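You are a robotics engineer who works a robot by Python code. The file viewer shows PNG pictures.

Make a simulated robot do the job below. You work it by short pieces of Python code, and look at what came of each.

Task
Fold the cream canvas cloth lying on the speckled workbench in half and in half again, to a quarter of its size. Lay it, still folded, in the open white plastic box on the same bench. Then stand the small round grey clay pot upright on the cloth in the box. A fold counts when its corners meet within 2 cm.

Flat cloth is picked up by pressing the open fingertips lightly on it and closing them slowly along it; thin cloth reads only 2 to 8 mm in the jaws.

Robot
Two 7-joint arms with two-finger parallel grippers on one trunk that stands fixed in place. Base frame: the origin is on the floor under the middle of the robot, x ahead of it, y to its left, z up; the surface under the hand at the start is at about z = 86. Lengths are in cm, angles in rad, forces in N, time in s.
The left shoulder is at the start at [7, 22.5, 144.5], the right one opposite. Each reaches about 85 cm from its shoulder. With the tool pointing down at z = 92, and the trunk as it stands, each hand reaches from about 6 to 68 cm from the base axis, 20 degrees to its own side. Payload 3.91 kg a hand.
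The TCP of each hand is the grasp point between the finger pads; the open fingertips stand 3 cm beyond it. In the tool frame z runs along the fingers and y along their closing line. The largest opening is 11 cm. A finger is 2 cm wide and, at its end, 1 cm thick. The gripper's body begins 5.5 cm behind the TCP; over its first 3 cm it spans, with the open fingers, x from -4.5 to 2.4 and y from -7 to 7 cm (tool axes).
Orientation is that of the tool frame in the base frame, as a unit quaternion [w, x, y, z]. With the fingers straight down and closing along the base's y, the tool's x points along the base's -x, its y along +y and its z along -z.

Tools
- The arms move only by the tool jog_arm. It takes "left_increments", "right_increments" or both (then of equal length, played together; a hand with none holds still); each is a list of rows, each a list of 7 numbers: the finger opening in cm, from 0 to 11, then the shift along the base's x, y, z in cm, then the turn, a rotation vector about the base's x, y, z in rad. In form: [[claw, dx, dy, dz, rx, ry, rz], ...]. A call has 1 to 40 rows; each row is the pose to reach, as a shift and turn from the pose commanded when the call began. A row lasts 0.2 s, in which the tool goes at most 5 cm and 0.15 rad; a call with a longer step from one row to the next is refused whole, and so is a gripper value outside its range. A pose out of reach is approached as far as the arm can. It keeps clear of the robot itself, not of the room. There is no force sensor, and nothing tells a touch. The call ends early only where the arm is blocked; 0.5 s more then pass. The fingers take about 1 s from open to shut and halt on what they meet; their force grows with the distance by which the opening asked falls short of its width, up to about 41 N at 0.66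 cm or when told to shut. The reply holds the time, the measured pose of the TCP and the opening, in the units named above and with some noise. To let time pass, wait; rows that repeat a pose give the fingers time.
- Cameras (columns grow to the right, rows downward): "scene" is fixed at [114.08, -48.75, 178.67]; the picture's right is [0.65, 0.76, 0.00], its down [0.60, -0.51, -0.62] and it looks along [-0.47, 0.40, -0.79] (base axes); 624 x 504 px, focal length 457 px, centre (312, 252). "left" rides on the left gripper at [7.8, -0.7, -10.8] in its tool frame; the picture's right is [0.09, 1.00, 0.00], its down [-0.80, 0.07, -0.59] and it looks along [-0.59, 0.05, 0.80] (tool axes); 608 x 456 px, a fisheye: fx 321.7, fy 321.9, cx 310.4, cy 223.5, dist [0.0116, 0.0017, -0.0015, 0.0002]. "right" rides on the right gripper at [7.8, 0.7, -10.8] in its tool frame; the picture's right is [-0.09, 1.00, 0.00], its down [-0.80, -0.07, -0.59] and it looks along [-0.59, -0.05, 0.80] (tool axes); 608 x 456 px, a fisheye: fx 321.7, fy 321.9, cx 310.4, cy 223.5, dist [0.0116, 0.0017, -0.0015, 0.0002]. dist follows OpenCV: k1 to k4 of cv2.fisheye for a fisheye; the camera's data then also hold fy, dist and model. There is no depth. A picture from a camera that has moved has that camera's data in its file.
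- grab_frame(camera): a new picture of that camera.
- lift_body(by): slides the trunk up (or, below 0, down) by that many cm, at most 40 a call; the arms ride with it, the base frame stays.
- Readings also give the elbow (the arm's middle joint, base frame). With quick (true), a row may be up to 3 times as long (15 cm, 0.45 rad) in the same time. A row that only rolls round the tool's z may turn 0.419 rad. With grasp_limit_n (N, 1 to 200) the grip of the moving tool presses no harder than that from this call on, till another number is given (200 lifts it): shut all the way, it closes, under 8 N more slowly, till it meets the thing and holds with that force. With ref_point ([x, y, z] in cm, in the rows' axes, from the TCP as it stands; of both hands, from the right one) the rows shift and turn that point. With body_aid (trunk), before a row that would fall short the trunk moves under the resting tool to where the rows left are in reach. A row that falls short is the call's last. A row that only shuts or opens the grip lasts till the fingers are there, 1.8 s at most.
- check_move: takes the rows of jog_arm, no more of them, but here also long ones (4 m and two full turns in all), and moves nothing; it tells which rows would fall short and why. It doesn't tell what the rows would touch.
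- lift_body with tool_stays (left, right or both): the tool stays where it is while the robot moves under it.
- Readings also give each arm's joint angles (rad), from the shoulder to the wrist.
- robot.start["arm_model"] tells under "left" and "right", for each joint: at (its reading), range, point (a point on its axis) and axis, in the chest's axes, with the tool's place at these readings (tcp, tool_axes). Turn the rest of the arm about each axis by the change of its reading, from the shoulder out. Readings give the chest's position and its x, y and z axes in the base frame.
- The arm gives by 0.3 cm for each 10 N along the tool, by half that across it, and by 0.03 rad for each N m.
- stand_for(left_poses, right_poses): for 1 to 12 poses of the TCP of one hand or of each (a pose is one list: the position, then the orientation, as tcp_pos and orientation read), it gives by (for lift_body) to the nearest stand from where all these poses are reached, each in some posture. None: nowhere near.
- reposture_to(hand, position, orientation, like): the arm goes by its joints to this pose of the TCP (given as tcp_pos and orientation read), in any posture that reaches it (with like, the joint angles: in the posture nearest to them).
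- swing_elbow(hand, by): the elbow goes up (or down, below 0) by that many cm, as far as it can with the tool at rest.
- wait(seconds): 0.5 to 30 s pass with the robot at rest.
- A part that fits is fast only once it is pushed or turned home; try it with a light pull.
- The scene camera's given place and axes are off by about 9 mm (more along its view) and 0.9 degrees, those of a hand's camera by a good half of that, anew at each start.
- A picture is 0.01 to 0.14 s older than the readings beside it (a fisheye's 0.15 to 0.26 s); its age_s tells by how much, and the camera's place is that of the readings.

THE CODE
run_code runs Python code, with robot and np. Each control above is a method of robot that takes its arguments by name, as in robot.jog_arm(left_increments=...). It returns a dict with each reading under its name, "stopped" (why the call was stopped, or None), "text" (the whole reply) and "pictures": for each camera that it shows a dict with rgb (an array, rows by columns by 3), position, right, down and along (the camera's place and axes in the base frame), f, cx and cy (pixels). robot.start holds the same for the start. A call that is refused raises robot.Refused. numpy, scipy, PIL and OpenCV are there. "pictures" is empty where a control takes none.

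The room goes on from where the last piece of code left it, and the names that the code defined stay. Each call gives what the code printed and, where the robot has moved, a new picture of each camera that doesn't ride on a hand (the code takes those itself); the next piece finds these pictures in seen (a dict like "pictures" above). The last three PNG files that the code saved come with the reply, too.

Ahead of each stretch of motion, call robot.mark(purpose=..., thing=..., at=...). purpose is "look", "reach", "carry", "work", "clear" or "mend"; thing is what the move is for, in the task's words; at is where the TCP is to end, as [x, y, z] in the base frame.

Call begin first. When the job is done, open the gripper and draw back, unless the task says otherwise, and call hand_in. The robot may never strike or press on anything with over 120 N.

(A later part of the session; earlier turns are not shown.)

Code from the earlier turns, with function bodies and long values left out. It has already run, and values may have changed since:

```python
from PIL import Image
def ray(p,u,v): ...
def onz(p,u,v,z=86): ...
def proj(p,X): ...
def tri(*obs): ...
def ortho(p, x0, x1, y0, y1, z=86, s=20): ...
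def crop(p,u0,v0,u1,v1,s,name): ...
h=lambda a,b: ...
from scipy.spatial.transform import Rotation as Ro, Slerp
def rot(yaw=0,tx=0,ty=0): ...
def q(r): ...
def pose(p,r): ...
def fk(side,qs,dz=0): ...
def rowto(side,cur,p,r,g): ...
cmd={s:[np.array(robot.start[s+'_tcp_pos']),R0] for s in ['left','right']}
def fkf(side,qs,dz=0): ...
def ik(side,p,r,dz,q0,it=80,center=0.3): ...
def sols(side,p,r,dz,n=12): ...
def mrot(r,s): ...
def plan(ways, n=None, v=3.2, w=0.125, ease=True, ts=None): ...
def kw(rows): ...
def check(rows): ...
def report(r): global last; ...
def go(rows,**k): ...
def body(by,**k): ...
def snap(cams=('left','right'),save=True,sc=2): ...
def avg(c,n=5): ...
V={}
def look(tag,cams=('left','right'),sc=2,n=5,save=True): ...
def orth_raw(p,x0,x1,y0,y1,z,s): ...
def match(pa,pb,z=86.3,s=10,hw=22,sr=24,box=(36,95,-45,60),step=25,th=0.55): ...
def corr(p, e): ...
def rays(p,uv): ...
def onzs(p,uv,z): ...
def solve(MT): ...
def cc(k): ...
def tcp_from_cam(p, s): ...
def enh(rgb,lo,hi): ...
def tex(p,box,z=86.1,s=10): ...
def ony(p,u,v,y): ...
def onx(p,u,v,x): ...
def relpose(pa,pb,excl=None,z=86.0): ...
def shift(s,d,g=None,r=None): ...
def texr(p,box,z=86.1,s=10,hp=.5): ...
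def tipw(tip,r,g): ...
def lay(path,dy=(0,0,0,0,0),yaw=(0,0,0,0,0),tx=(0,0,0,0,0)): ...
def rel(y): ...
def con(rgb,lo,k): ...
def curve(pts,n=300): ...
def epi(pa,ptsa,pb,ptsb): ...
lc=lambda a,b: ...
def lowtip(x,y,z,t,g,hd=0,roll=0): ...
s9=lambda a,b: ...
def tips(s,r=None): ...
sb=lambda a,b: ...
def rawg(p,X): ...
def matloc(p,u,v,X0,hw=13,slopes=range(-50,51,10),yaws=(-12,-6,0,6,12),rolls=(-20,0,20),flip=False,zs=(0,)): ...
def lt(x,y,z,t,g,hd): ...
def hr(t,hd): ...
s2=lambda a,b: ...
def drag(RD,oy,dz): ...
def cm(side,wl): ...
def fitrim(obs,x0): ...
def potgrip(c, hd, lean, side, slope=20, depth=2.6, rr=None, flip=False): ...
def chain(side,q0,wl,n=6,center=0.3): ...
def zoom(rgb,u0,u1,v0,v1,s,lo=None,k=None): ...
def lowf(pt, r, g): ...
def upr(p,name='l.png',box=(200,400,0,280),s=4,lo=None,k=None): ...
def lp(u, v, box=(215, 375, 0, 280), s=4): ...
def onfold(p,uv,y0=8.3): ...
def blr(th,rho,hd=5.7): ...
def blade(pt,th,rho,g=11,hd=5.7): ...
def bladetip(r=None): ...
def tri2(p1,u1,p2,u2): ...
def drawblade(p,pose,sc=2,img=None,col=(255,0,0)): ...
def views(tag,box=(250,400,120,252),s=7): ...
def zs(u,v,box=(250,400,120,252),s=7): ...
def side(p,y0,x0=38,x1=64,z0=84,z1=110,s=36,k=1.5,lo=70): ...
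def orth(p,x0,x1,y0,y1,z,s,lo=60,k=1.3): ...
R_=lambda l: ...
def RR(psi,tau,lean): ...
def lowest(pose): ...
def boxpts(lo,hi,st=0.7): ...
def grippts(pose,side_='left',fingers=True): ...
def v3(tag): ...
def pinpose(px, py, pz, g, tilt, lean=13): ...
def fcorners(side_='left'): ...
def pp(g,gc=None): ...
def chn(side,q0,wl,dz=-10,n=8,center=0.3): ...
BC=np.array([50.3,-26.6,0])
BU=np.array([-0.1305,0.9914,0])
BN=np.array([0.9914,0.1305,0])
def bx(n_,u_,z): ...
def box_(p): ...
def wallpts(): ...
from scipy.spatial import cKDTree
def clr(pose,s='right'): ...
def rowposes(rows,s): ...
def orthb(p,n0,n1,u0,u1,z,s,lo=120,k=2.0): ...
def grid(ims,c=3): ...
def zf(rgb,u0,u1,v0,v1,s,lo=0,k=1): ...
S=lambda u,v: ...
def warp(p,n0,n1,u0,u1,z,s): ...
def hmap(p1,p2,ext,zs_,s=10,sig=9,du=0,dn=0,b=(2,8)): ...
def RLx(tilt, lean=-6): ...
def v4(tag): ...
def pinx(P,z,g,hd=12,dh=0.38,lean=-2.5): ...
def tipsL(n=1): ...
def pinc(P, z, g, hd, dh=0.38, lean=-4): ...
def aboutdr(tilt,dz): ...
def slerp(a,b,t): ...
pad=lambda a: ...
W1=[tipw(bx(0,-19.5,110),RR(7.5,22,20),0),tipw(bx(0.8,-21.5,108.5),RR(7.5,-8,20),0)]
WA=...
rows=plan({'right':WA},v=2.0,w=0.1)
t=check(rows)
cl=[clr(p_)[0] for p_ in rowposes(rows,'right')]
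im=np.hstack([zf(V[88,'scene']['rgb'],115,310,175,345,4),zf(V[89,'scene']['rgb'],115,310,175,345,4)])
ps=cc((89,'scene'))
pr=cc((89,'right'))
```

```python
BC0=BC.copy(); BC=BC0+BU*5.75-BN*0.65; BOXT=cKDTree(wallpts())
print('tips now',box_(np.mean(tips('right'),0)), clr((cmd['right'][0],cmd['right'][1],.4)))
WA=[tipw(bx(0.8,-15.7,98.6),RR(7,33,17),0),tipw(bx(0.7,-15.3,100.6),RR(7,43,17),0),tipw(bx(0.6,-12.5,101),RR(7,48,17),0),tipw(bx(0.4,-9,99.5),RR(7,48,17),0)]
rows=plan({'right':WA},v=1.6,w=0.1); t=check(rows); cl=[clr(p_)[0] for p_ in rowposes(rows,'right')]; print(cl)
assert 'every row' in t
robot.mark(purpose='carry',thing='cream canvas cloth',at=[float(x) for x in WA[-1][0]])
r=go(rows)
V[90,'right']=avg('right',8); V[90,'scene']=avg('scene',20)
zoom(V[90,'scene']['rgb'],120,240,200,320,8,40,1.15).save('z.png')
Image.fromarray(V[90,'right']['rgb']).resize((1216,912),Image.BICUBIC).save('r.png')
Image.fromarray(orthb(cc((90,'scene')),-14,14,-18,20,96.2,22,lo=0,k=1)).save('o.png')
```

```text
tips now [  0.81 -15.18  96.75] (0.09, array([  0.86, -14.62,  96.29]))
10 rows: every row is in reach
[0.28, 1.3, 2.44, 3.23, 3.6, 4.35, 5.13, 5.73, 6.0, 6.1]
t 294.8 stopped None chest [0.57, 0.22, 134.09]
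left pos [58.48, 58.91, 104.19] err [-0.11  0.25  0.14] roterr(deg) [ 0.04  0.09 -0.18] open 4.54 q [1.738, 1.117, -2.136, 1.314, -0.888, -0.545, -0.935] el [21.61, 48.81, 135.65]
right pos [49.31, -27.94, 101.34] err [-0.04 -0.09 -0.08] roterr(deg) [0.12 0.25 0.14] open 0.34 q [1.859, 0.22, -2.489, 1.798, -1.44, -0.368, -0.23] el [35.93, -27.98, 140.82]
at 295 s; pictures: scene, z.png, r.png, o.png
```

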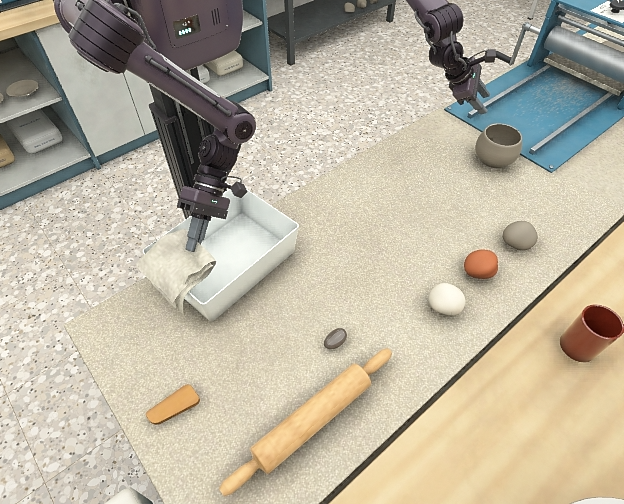

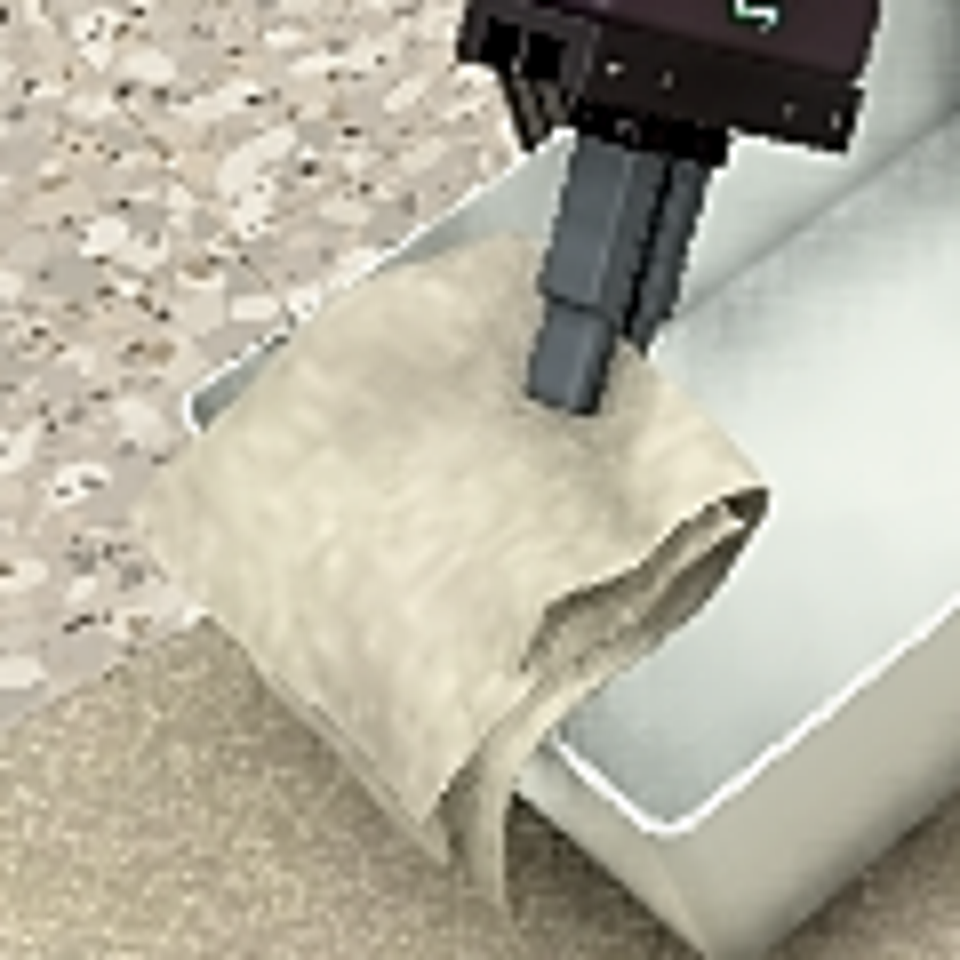

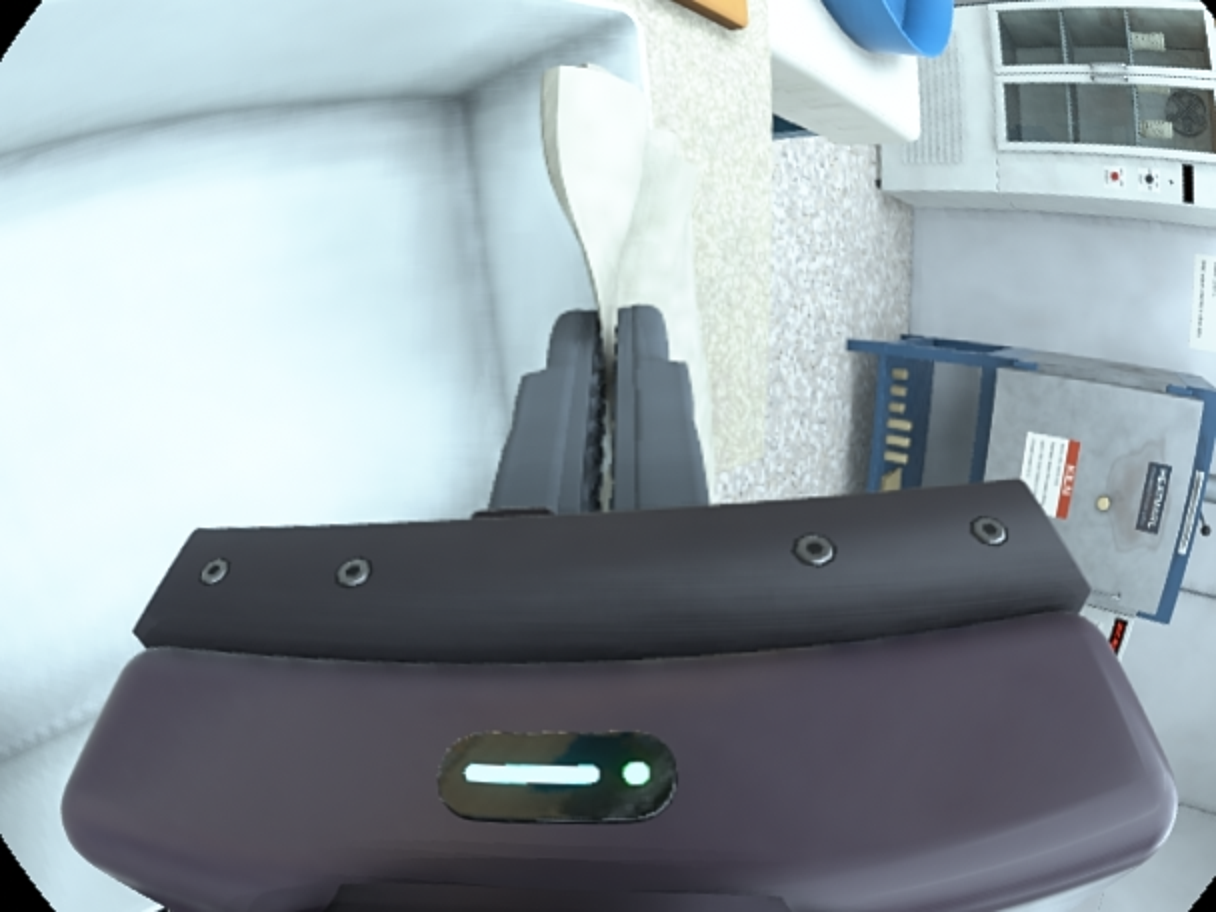

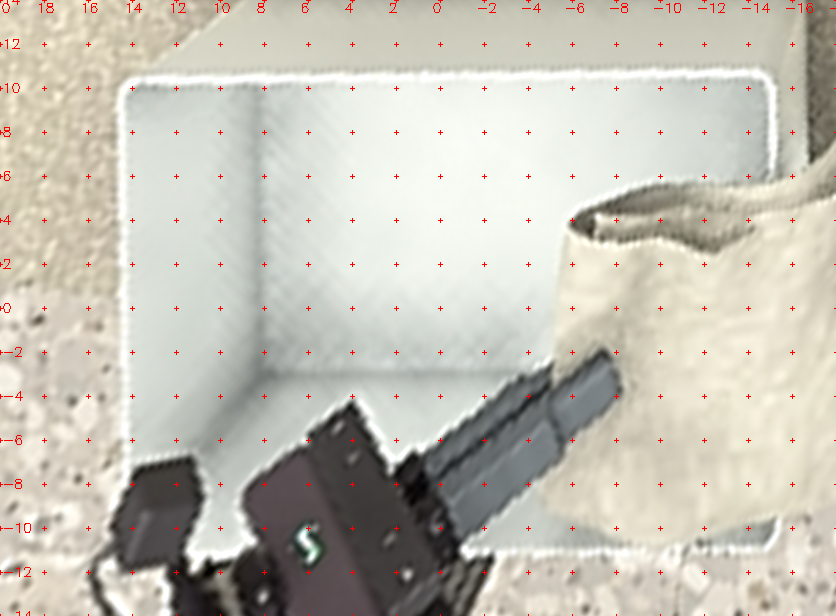

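```python
RE=RR(6.5,14,17)
WB=[tipw(bx(0.8,-6.8,95.8),RR(7,44,17),0),tipw(bx(1.1,-4.5,92.2),RR(7,36,17),0),tipw(bx(1.2,-1.3,89.9),RR(7,26,17),0),tipw(bx(1.1,3.3,88.6),RE,0)]
rows=plan({'right':WB},v=1.6,w=0.085); t=check(rows); cl=[clr(p_)[0] for p_ in rowposes(rows,'right')]; print(cl)
assert 'every row' in t and min(cl)>0.95
robot.mark(purpose='carry',thing='cream canvas cloth',at=[float(x) for x in WB[-1][0]])
r=go(rows)
def v5(tag,ext=(-3,11,-13,10),z=87.0,s=48):
    V[tag,'right']=avg('right',16); V[tag,'scene']=avg('scene',20)
    zoom(V[tag,'scene']['rgb'],130,305,180,330,6,40,1.15).save('z.png')
    Image.fromarray(V[tag,'right']['rgb']).resize((1216,912),Image.BICUBIC).save('r.png')
    Image.fromarray(orthb(cc((tag,'right')),*ext,z,s)).save('o.png')
v5(91)
```

```text
12 rows: every row is in reach
[6.02, 6.06, 5.42, 4.95, 4.65, 4.44, 4.3, 4.03, 3.29, 2.4, 1.71, 1.39]
t 298.2 stopped None chest [0.5, 0.18, 133.77]
left pos [58.46, 58.9, 104.19] err [-0.13  0.24  0.14] roterr(deg) [-0.03  0.09 -0.31] open 4.54 q [1.761, 1.11, -2.164, 1.316, -0.89, -0.536, -0.925] el [21.9, 48.54, 135.44]
right pos [48.61, -16.73, 91.56] err [-0.01  0.25  0.18] roterr(deg) [-0.34 -0.1  -0.  ] open 0.39 q [1.593, 0.463, -2.196, 1.733, -1.054, -0.452, -0.457] el [34.62, -34.58, 133.13]
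at 298 s; pictures: scene, z.png, r.png, o.png
```

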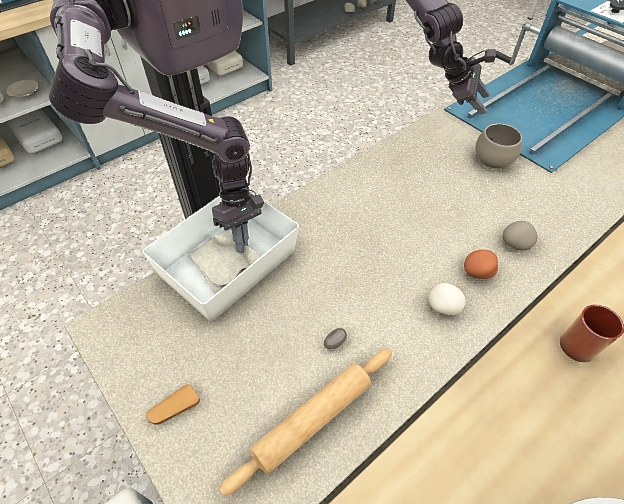

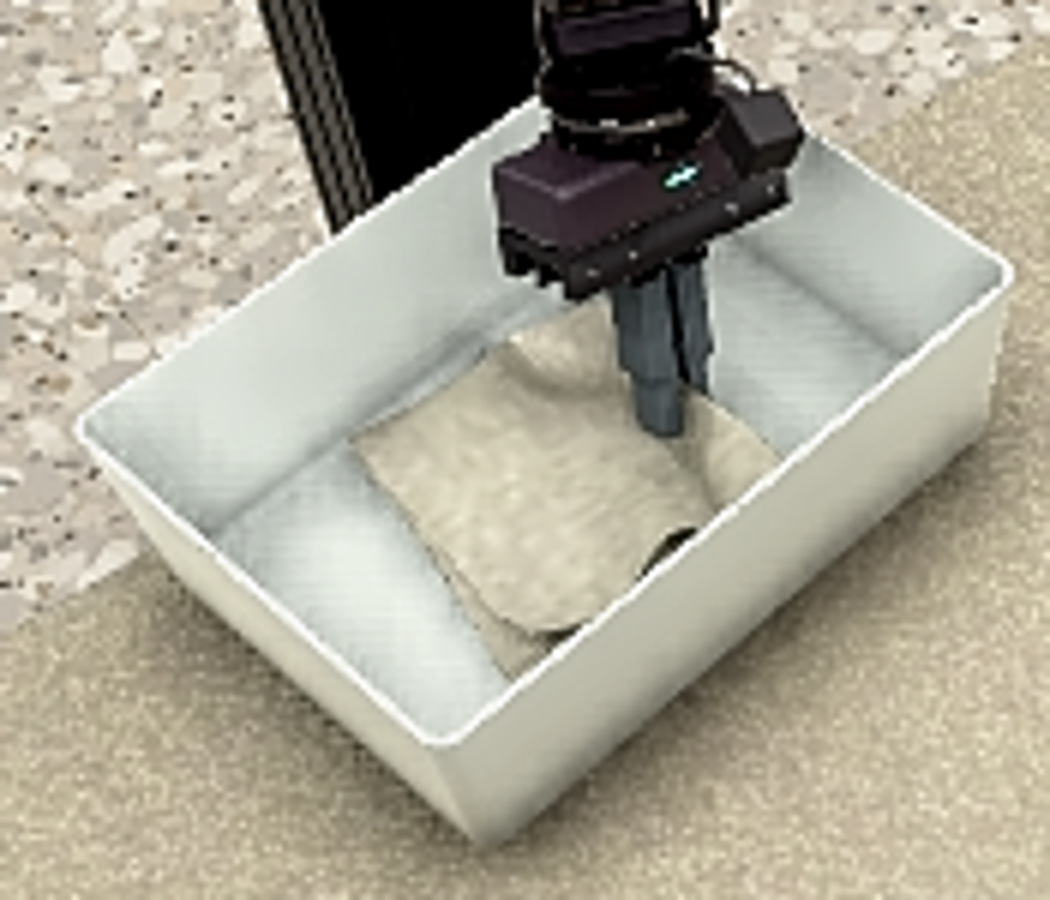

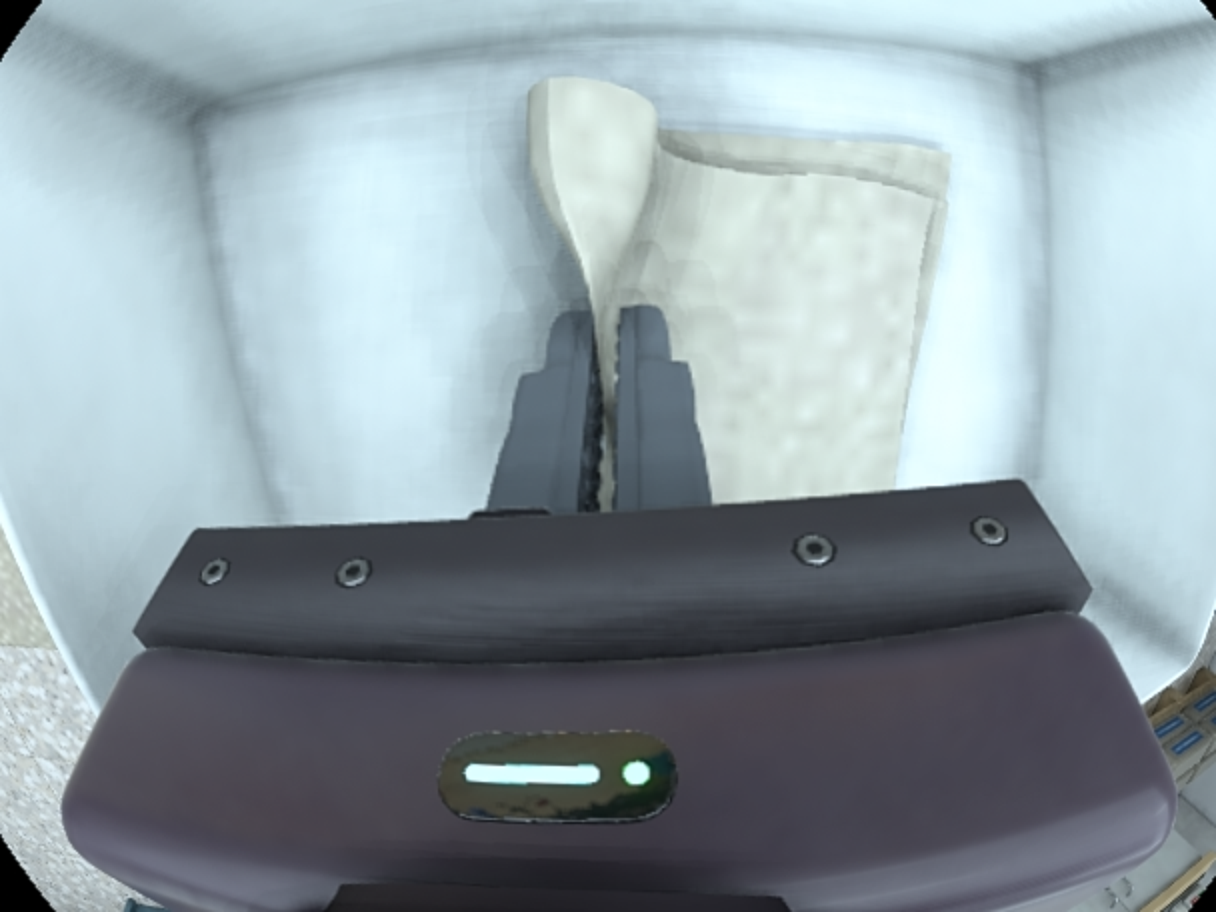

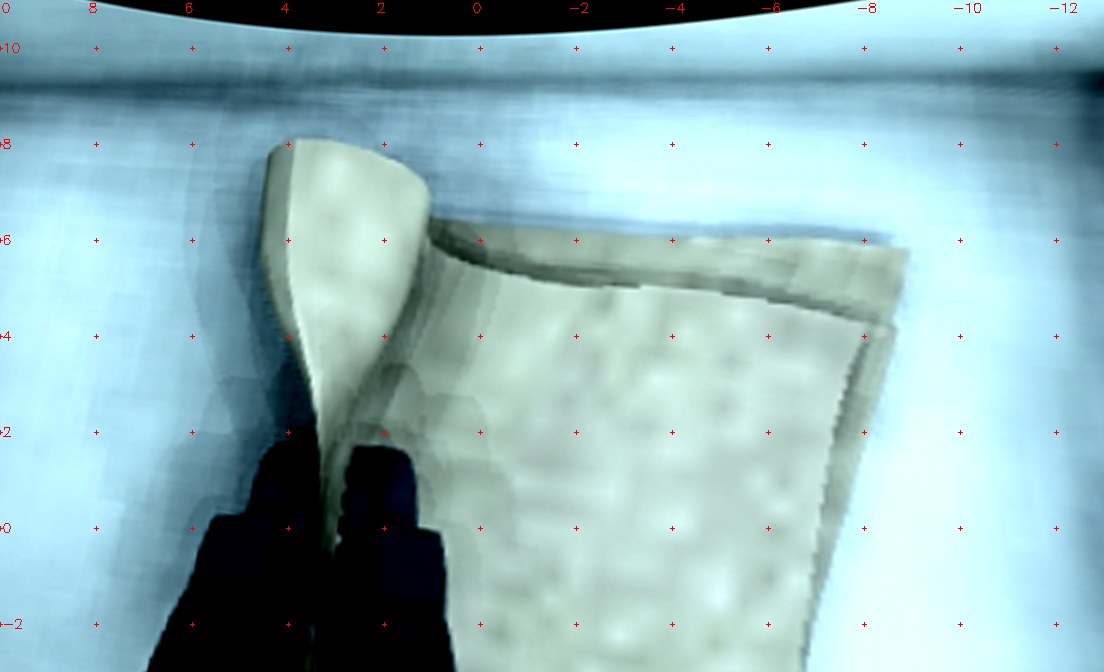

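```python
V[91,'scene']=avg('scene',50)
a=orthb(cc((91,'scene')),-13,7,-14,10,87.2,30,lo=90,k=1.7); b=orthb(cc((91,'scene')),-13,12,-17,17,96.2,21,lo=0,k=1)
Image.fromarray(a).save('o.png'); Image.fromarray(b).save('z.png')
zoom(V[91,'right']['rgb'],390,490,55,130,10,150,2.6).save('r.png')
```

```text
at 298 s; pictures: o.png, z.png, r.png
```

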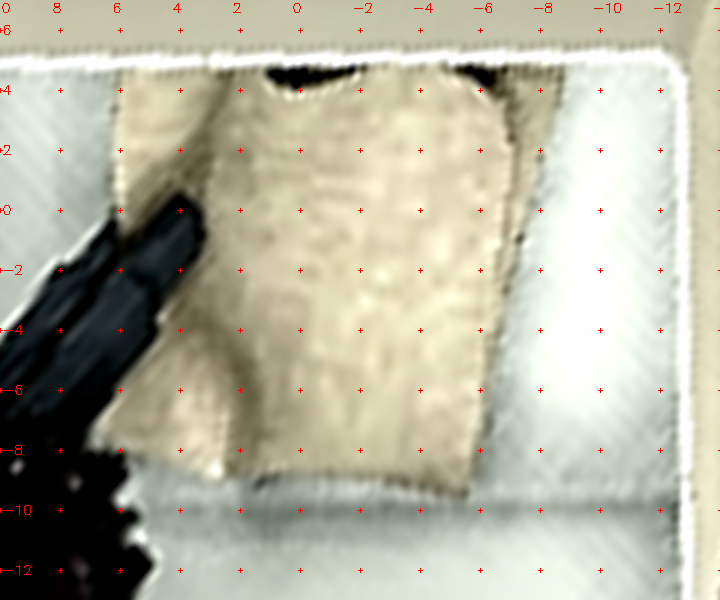

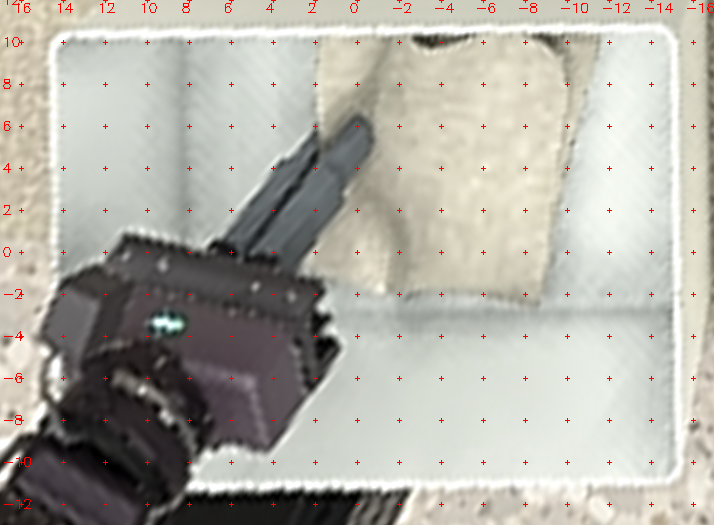

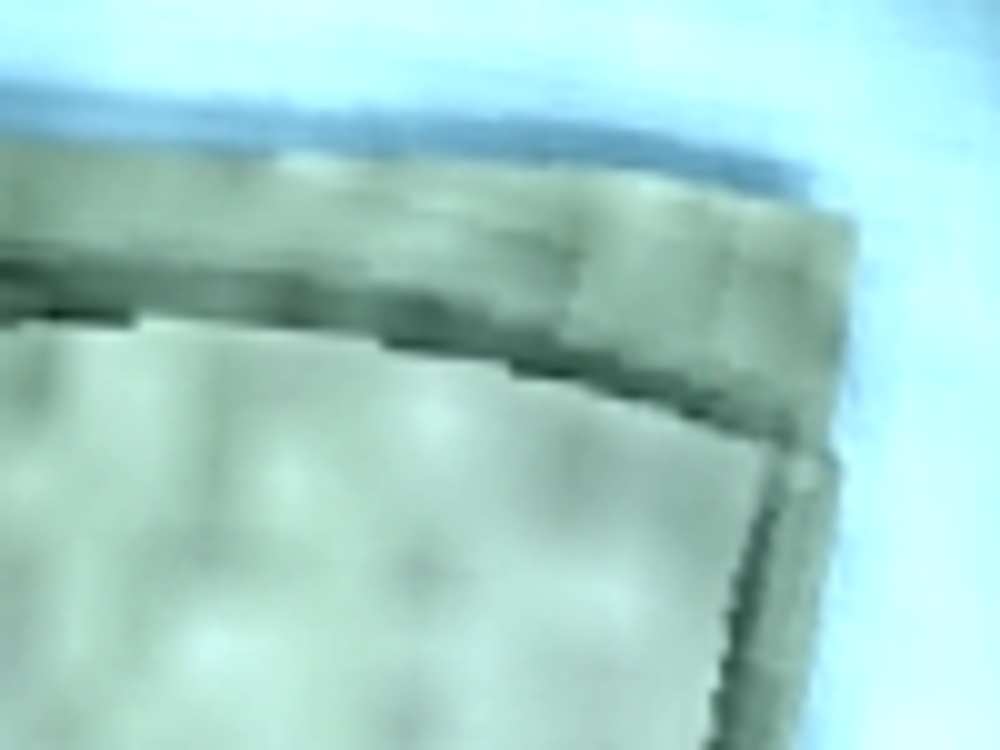

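```python
W=[tipw(bx(1.1,3.3,88.62),RE,1.5),tipw(bx(1.1,3.35,88.7),RE,3.0),tipw(bx(1.1,3.4,88.8),RE,4.4),tipw(bx(1.1,3.45,88.9),RE,4.4)]
rows={'right':np.array([rowto('right',cmd['right'],*w_) for w_ in W])}
print([clr(p_)[0] for p_ in W])
robot.mark(purpose='clear',thing='cream canvas cloth',at=[float(x) for x in W[-1][0]])
r=go(rows); v5(92)
```

```text
[1.39, 1.37, 1.36, 1.33]
t 300.0 stopped None chest [0.5, 0.16, 133.73]
left pos [58.48, 58.89, 104.2] err [-0.11  0.23  0.15] roterr(deg) [-0.03  0.09 -0.31] open 4.54 q [1.761, 1.112, -2.164, 1.318, -0.89, -0.536, -0.925] el [21.74, 48.47, 135.37]
right pos [48.58, -16.8, 91.71] err [-0.02  0.03  0.03] roterr(deg) [-0.22 -0.09  0.02] open 4.43 q [1.597, 0.468, -2.194, 1.74, -1.056, -0.45, -0.456] el [34.56, -34.52, 133.35]
at 300 s; pictures: scene, z.png, r.png, o.png
```

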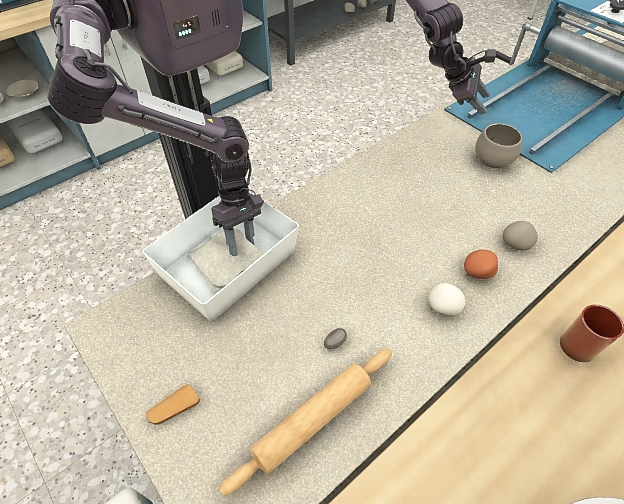

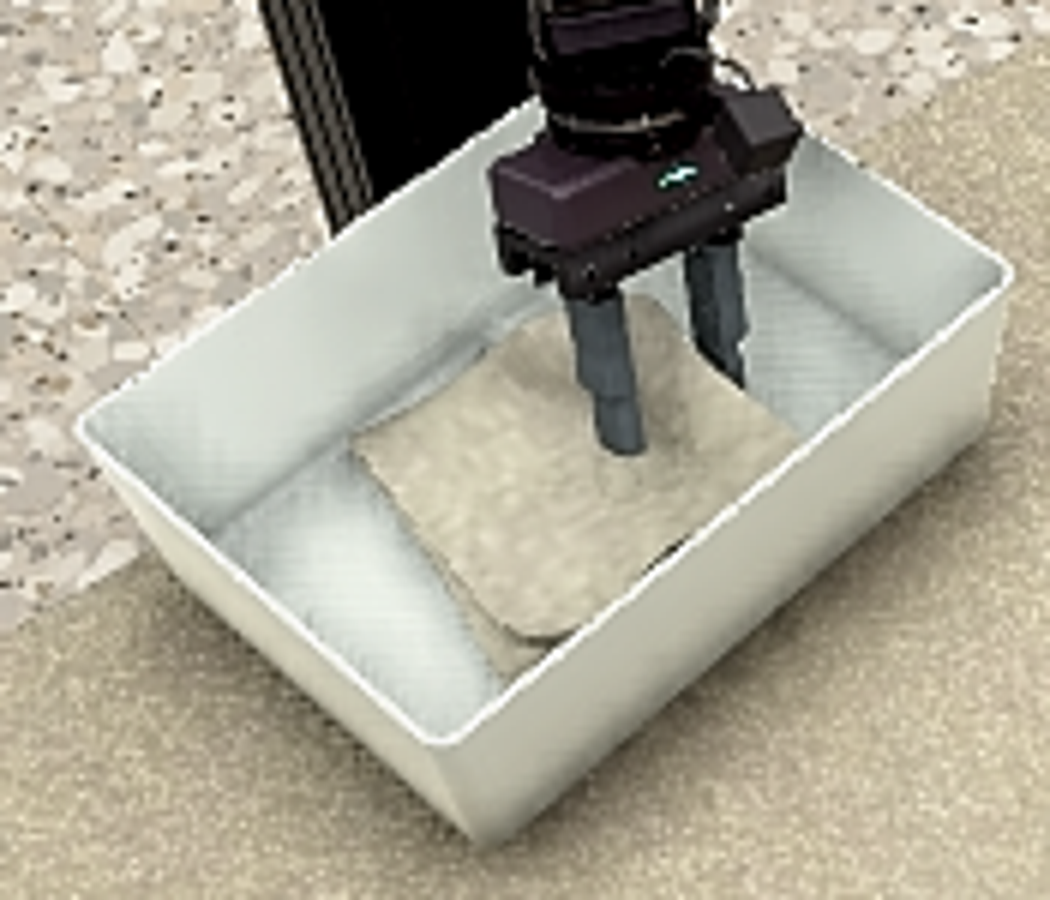

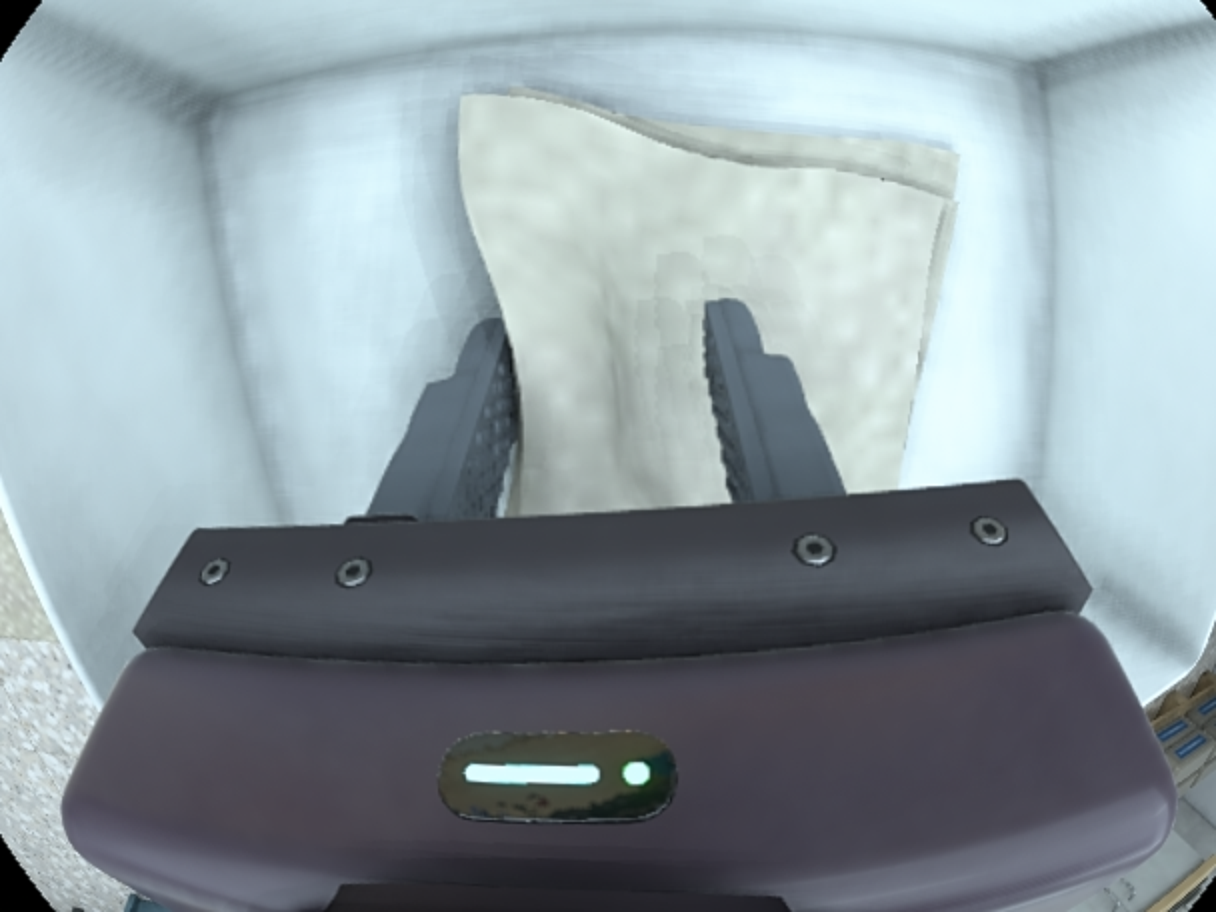

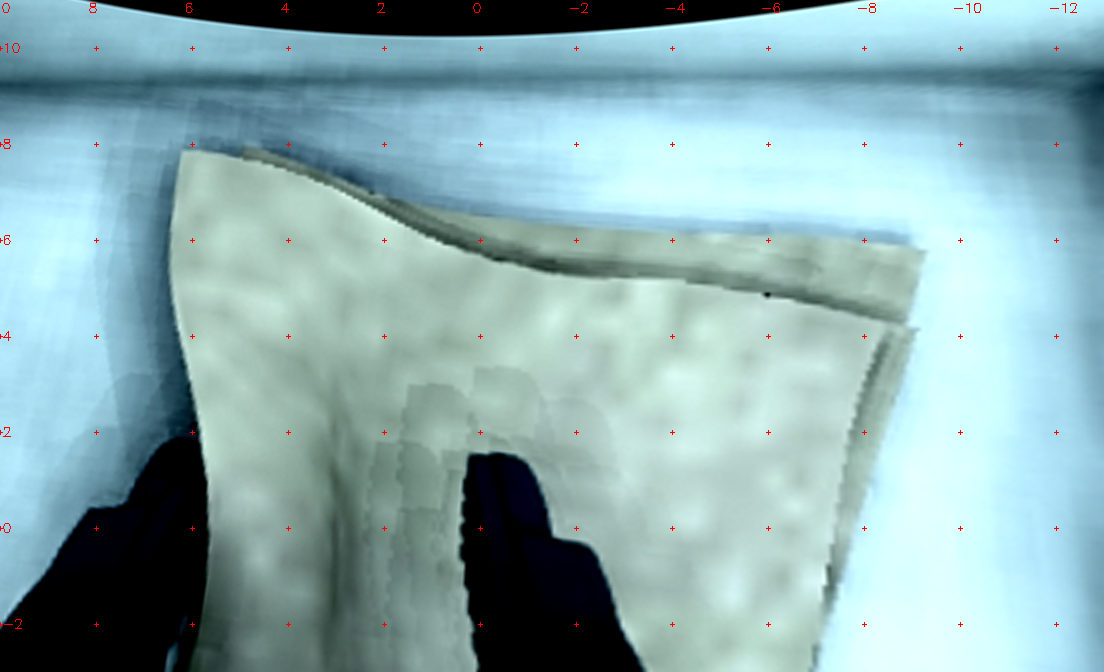

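```python
W=[tipw(bx(1.1,3.6,89.0),RR(6.5,13.5,17),6.5),tipw(bx(1.1,3.9,89.2),RR(6.5,12.5,17),8.8),tipw(bx(1.1,4.2,89.5),RR(6.5,11,17),10.2),tipw(bx(1.1,4.4,90.2),RR(6.5,10,17),10.2),tipw(bx(1.2,4.3,91.6),RR(6.5,9,16),10.2),tipw(bx(1.5,3.0,93.2),RR(7,7,15),10),
   tipw(bx(2,0.5,93.8),RR(7,5,13),8.5),tipw(bx(2.5,-2,93.3),RR(7.5,3,11),6.5),tipw(bx(2.8,-3.7,92.4),RR(7.5,1,10),5),tipw(bx(2.9,-4.3,92),RR(7.5,0,10),4.5)]
rows={'right':np.array([rowto('right',cmd['right'],*w_) for w_ in W])}; t=check(rows)
cl=[clr(p_)[0] for p_ in W]; print(cl); assert 'every row' in t and min(cl)>1
robot.mark(purpose='clear',thing='cream canvas cloth',at=[float(x) for x in W[-1][0]])
r=go(rows); v5(93,ext=(-6,11,-13,10),s=44)
# the rail's ends, from the hand's own picture
p=V[93,'right']; Rm=mrot(last,'right'); P0=np.array(last['right_tcp_pos'])
for uv in [(195,528),(1022,481),(135,632),(1092,587)]:
    o,d=ray(cc((93,'right')),*h(*uv)); o=Rm.inv().apply(o-P0); d=Rm.inv().apply(d); print(uv,[o+d*(x_-o[0])/d[0] for x_ in(2.0,2.4)])
```

```text
10 rows: every row is in reach
[1.28, 1.22, 1.21, 1.28, 2.17, 3.98, 7.07, 6.59, 5.87, 4.98]
t 302.4 stopped None chest [0.63, 0.13, 133.87]
left pos [58.47, 58.89, 104.19] err [-0.12  0.23  0.14] roterr(deg) [-0.03  0.09 -0.31] open 4.54 q [1.759, 1.112, -2.164, 1.316, -0.887, -0.534, -0.927] el [21.74, 48.47, 135.37]
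right pos [51.77, -24.94, 94.98] err [-0.05 -0.    0.03] roterr(deg) [-0.19  0.33 -0.26] open 4.51 q [1.695, 0.803, -2.175, 1.67, -0.922, -0.08, -0.852] el [29.15, -42.63, 135.33]
(195, 528) [array([ 2.  , -5.5 , -5.42]), array([ 2.4 , -4.96, -5.87])]
(1022, 481) [array([ 2.  ,  5.86, -5.5 ]), array([ 2.4 ,  5.5 , -5.94])]
(135, 632) [array([ 2.  , -5.44, -7.38]), array([ 2.4 , -4.91, -7.67])]
(1092, 587) [array([ 2.  ,  5.91, -7.36]), array([ 2.4 ,  5.54, -7.65])]
at 302 s; pictures: scene, z.png, r.png, o.png
```

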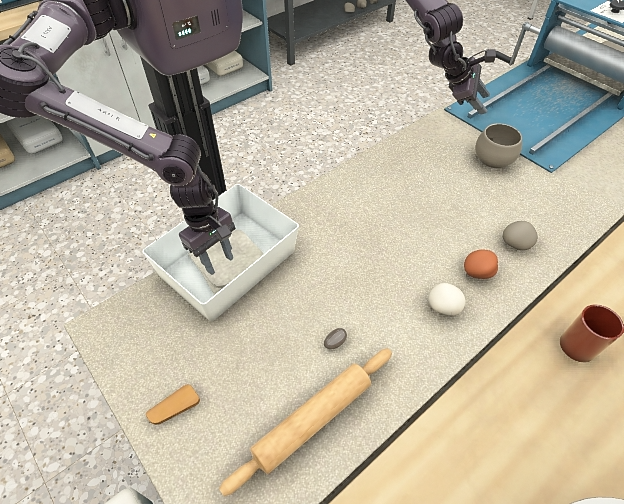

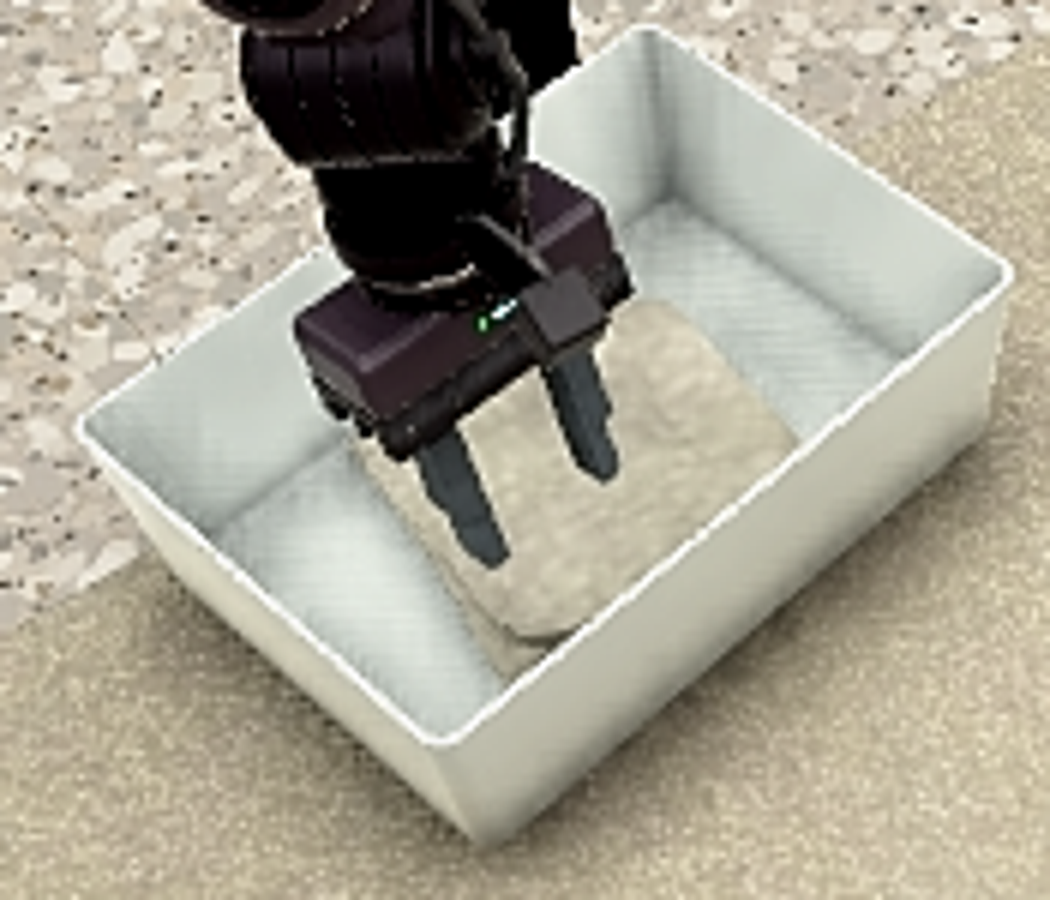

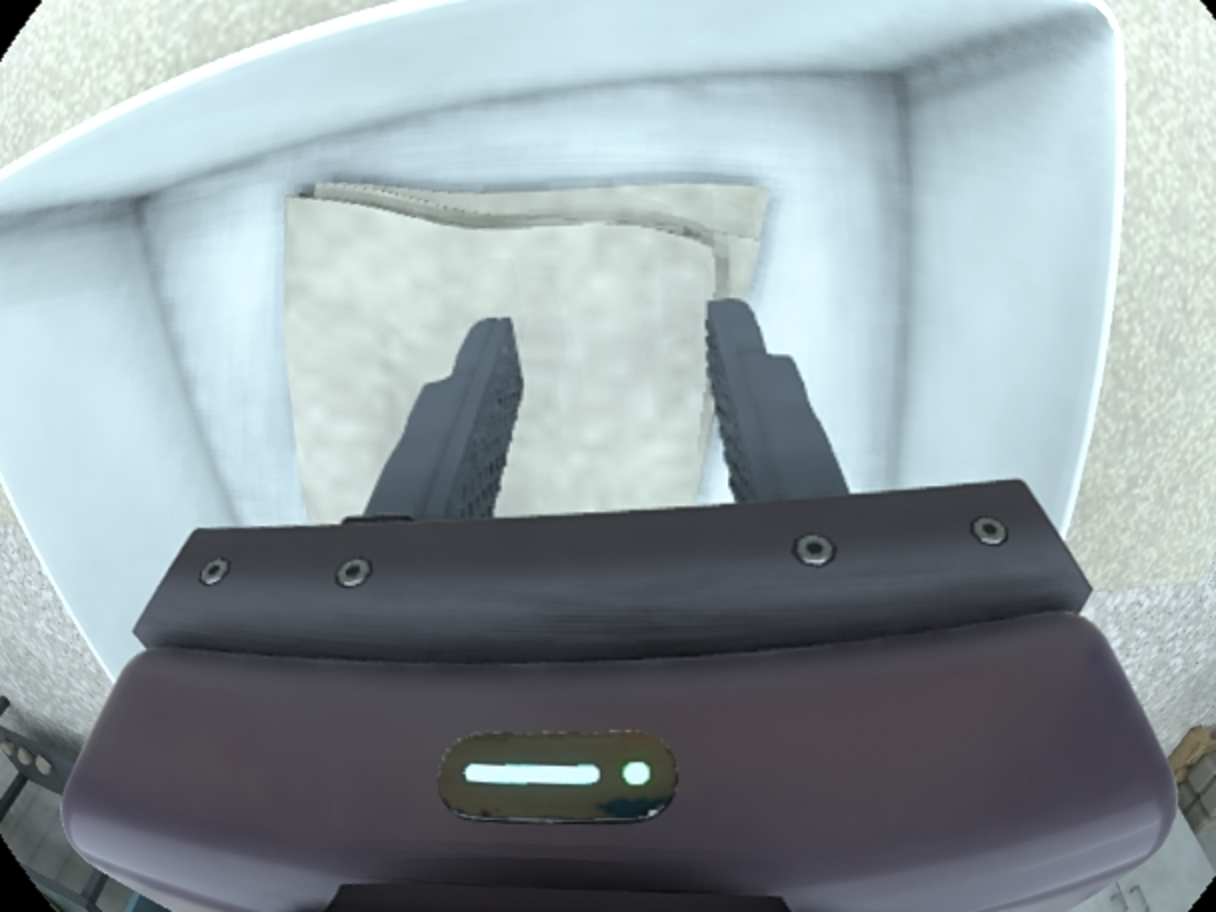

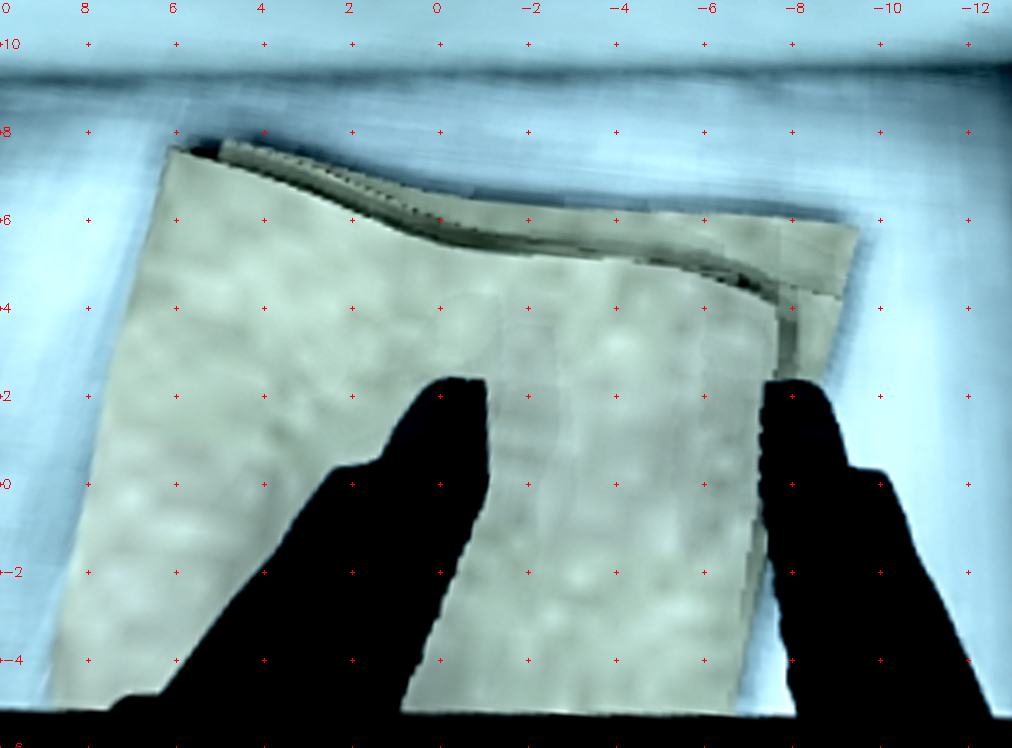

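```python
V[93,'right']=avg('right',30)
a=zf(V[92,'right']['rgb'],440,490,65,125,12,150,2.6); b=zf(V[93,'right']['rgb'],330,390,82,142,12,150,2.6)
Image.fromarray(np.hstack([a,b])).save('r.png')
p92,p93=cc((92,'right')),cc((93,'right'))
for nm,u1,u2 in [('BI',(960,154),(769,187)),('TI',(957,203),(759,239)),('TO',(943,198),(714,250)),('floor FR',(1043,64),(900,73)),('floor FL',(200,110),(138,200))]:
    t_=tri2(p92,h(*u1),p93,h(*u2)); print(nm,box_(t_[0]),t_[1])
```

```text
BI [ 5.84 -9.58 86.71] 0.03
TI [ 4.17 -9.17 86.85] 0.09
TO [ 4.2  -7.55 88.06] 0.11
floor FR [  9.52 -13.88  87.2 ] 0.01
floor FL [ 9.24 13.66 86.11] 0.11
at 302 s; pictures: r.png
```

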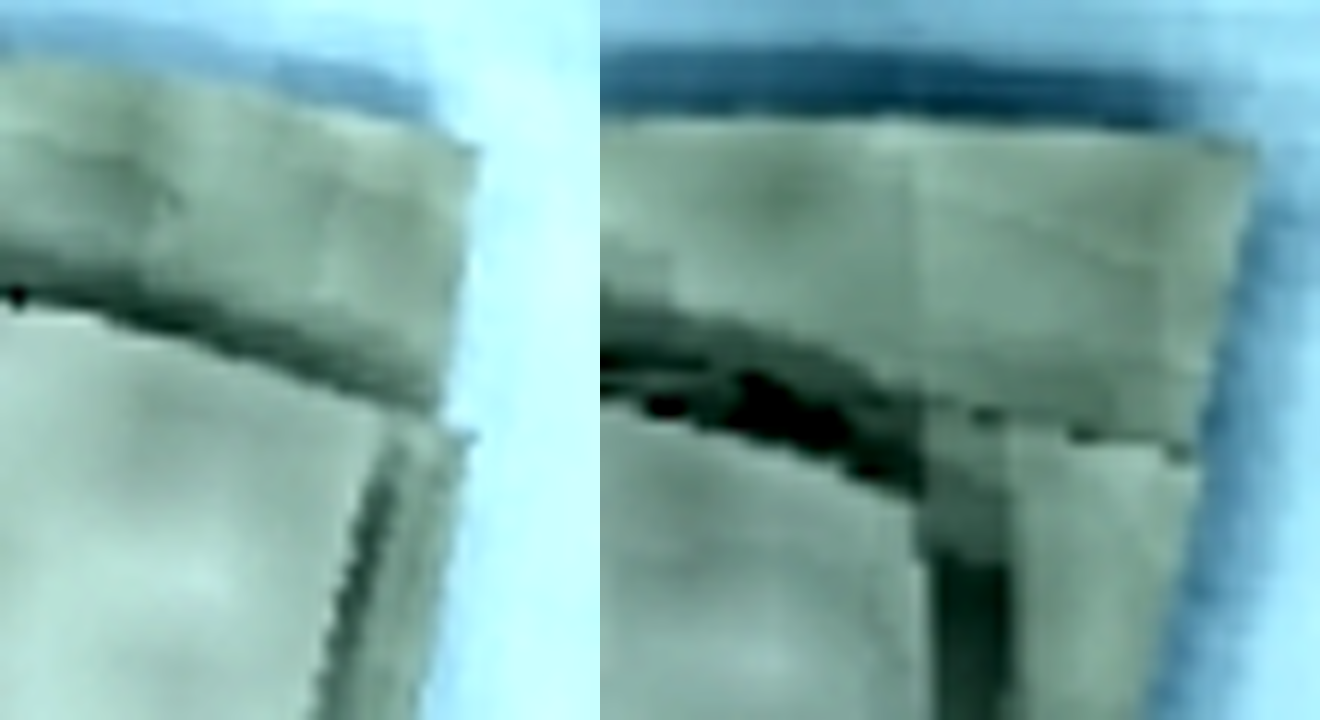

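```python
p93=cc((93,'right'))
print('rim',[box_(onz(p93,*h(*uv),96.15)) for uv in [(1118,60),(1114,200),(1100,350),(1068,520),(200,70),(330,22),(20,175)]])
def body2(pose):
    P_,r_,g_=pose
    L=[boxpts([-2.5,-6.0,-11],[2.3,6.0,-5.5],.35),boxpts([-4.6,-2.5,-11],[-2.4,2.5,-5.5],.5),boxpts([4,-1.5,-15],[10.3,2.9,-9],1)]
    for s_ in(-1,1):
        a,b=sorted([s_*g_/2,s_*(g_/2+1.5)]); L.append(boxpts([-1,a,-5.5],[1,b,0],.5))
    return P_+r_.apply(np.vstack(L))
def clr2(pose):
    P_=body2(pose); d,i=BOXT.query(P_); q_=np.array([box_(x) for x in P_[P_[:,2]<96.3]]) if (P_[:,2]<96.3).any() else np.zeros((1,3))
    out=max(q_[:,0].max()-10.25,-14.65-q_[:,1].min())
    return round(float(d.min()) if out<0 else -float(out),2)
def pinb(P,z,g,beta,lam,dh=0.38,end=-1,sgn=1):
    # the pin is the -u finger (sgn 1) or the +u finger (-1); P: its inner corner at the tool-x end 'end', in box coordinates
    r_=Ro.from_euler('z',7.5+beta,degrees=True)*Ro.from_euler('x',sgn*np.degrees(np.arcsin(dh/(g+0.3))),degrees=True)*rot(-180,0,-lam)
    return (bx(P[0],P[1],z)-r_.apply([end,sgn*g/2,3]),r_,g)
p_=pinb((5,-9.3),86.8,4,30,4); print([box_(p_[0]+p_[1].apply([e,s_*2,3])) for e in(-1,1) for s_ in(1,-1)])
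for g in(2.5,3.5,4.5):
    print(g)
    for beta in(10,20,30,40,50):
        print('  ',beta,[clr2(pinb((5.35,-9.1),86.8,g,beta,lam,end=0)) for lam in(-10,-5,0,4,8,14)])
```

```text
rim [array([  9.4 , -15.  ,  96.15]), array([  6.57, -14.96,  96.15]), array([  3.39, -15.06,  96.15]), array([ -0.89, -15.25,  96.15]), array([10.42,  2.3 , 96.15]), array([10.48, -0.56, 96.15]), array([10.02,  8.26, 96.15])]
[array([ 5. , -9.3, 86.8]), array([ 3.01, -5.85, 87.15]), array([ 6.73, -8.31, 86.94]), array([ 4.74, -4.86, 87.29])]
2.5
   10 [-0.57, -0.71, -0.88, -0.98, -1.12, -1.3]
   20 [-1.03, -0.71, -1.03, -1.25, -1.51, -1.88]
   30 [-1.68, -0.89, -0.98, -1.31, -1.69, -2.23]
   40 [-2.14, -1.43, -0.78, -1.16, -1.64, -2.35]
   50 [-2.38, -1.79, -1.25, -0.8, -1.38, -2.22]
3.5
   10 [0.04, 0.2, -0.02, -0.12, -0.25, -0.43]
   20 [-0.67, 0.16, -0.21, -0.42, -0.67, -1.03]
   30 [-1.2, -0.43, -0.22, -0.54, -0.91, -1.44]
   40 [-1.53, -0.85, -0.21, -0.48, -0.94, -1.63]
   50 [-1.68, -1.1, -0.57, -0.23, -0.78, -1.6]
4.5
   10 [0.23, 0.88, 0.73, 0.62, 0.5, 0.31]
   20 [-0.44, 0.45, 0.51, 0.31, -0.02, -0.38]
   30 [-0.85, -0.08, 0.45, 0.15, -0.31, -0.84]
   40 [-1.09, -0.41, 0.29, 0.16, -0.41, -1.1]
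   50 [-1.15, -0.57, -0.02, 0.32, -0.33, -1.16]
at 302 s; pictures: none, as the robot has not moved
```

```python
PB=(5.45,-9.1); BE=32
def pb(z,g,be=BE,P=None): return pinb(P or PB,z,g,be,0,dh=0.34,end=0)
print([clr2(pb(86.6,g)) for g in(7,6,5,4.7)])
W=[pb(90.0,6.2,20),pb(88.3,7.0),pb(87.3,7.0),pb(86.85,7.0)]
rows=plan({'right':W},ts=[3,2,1.2,1]); t=check(rows); cl=[clr2(p_) for p_ in rowposes(rows,'right')]; print(cl)
assert 'every row' in t and min(cl)>0.6
robot.mark(purpose='mend',thing='cream canvas cloth',at=[float(x) for x in W[-1][0]])
r=go(rows)
def tipsR():
    R_=mrot(last,'right'); P_=np.array(last['right_tcp_pos']); g=last['right_opening']
    return box_(P_+R_.apply([0,g/2,3])),box_(P_+R_.apply([0,-g/2,3]))
print(tipsR()); v5(94,ext=(-2,11,-13,5),z=86.8,s=60)
```

```text
[1.28, 0.98, 0.66, 0.58]
10 rows: every row is in reach
[5.2, 4.31, 3.42, 2.69, 1.97, 1.53, 1.38, 1.33, 1.31, 1.3]
t 304.7 stopped None chest [0.66, 0.23, 133.6]
left pos [58.48, 58.89, 104.19] err [-0.11  0.23  0.14] roterr(deg) [-0.03  0.09 -0.31] open 4.54 q [1.778, 1.11, -2.182, 1.321, -0.892, -0.529, -0.92] el [21.74, 48.5, 135.55]
right pos [53.42, -26.67, 90.09] err [0.06 0.03 0.08] roterr(deg) [-0.07  0.23  0.13] open 6.94 q [1.588, 0.623, -2.224, 1.312, -0.942, 0.213, -1.522] el [32.31, -38.63, 132.7]
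(array([ 5.49, -9.05, 86.93]), array([ 1.8 , -3.17, 87.26]))
at 305 s; pictures: scene, z.png, r.png, o.png
```

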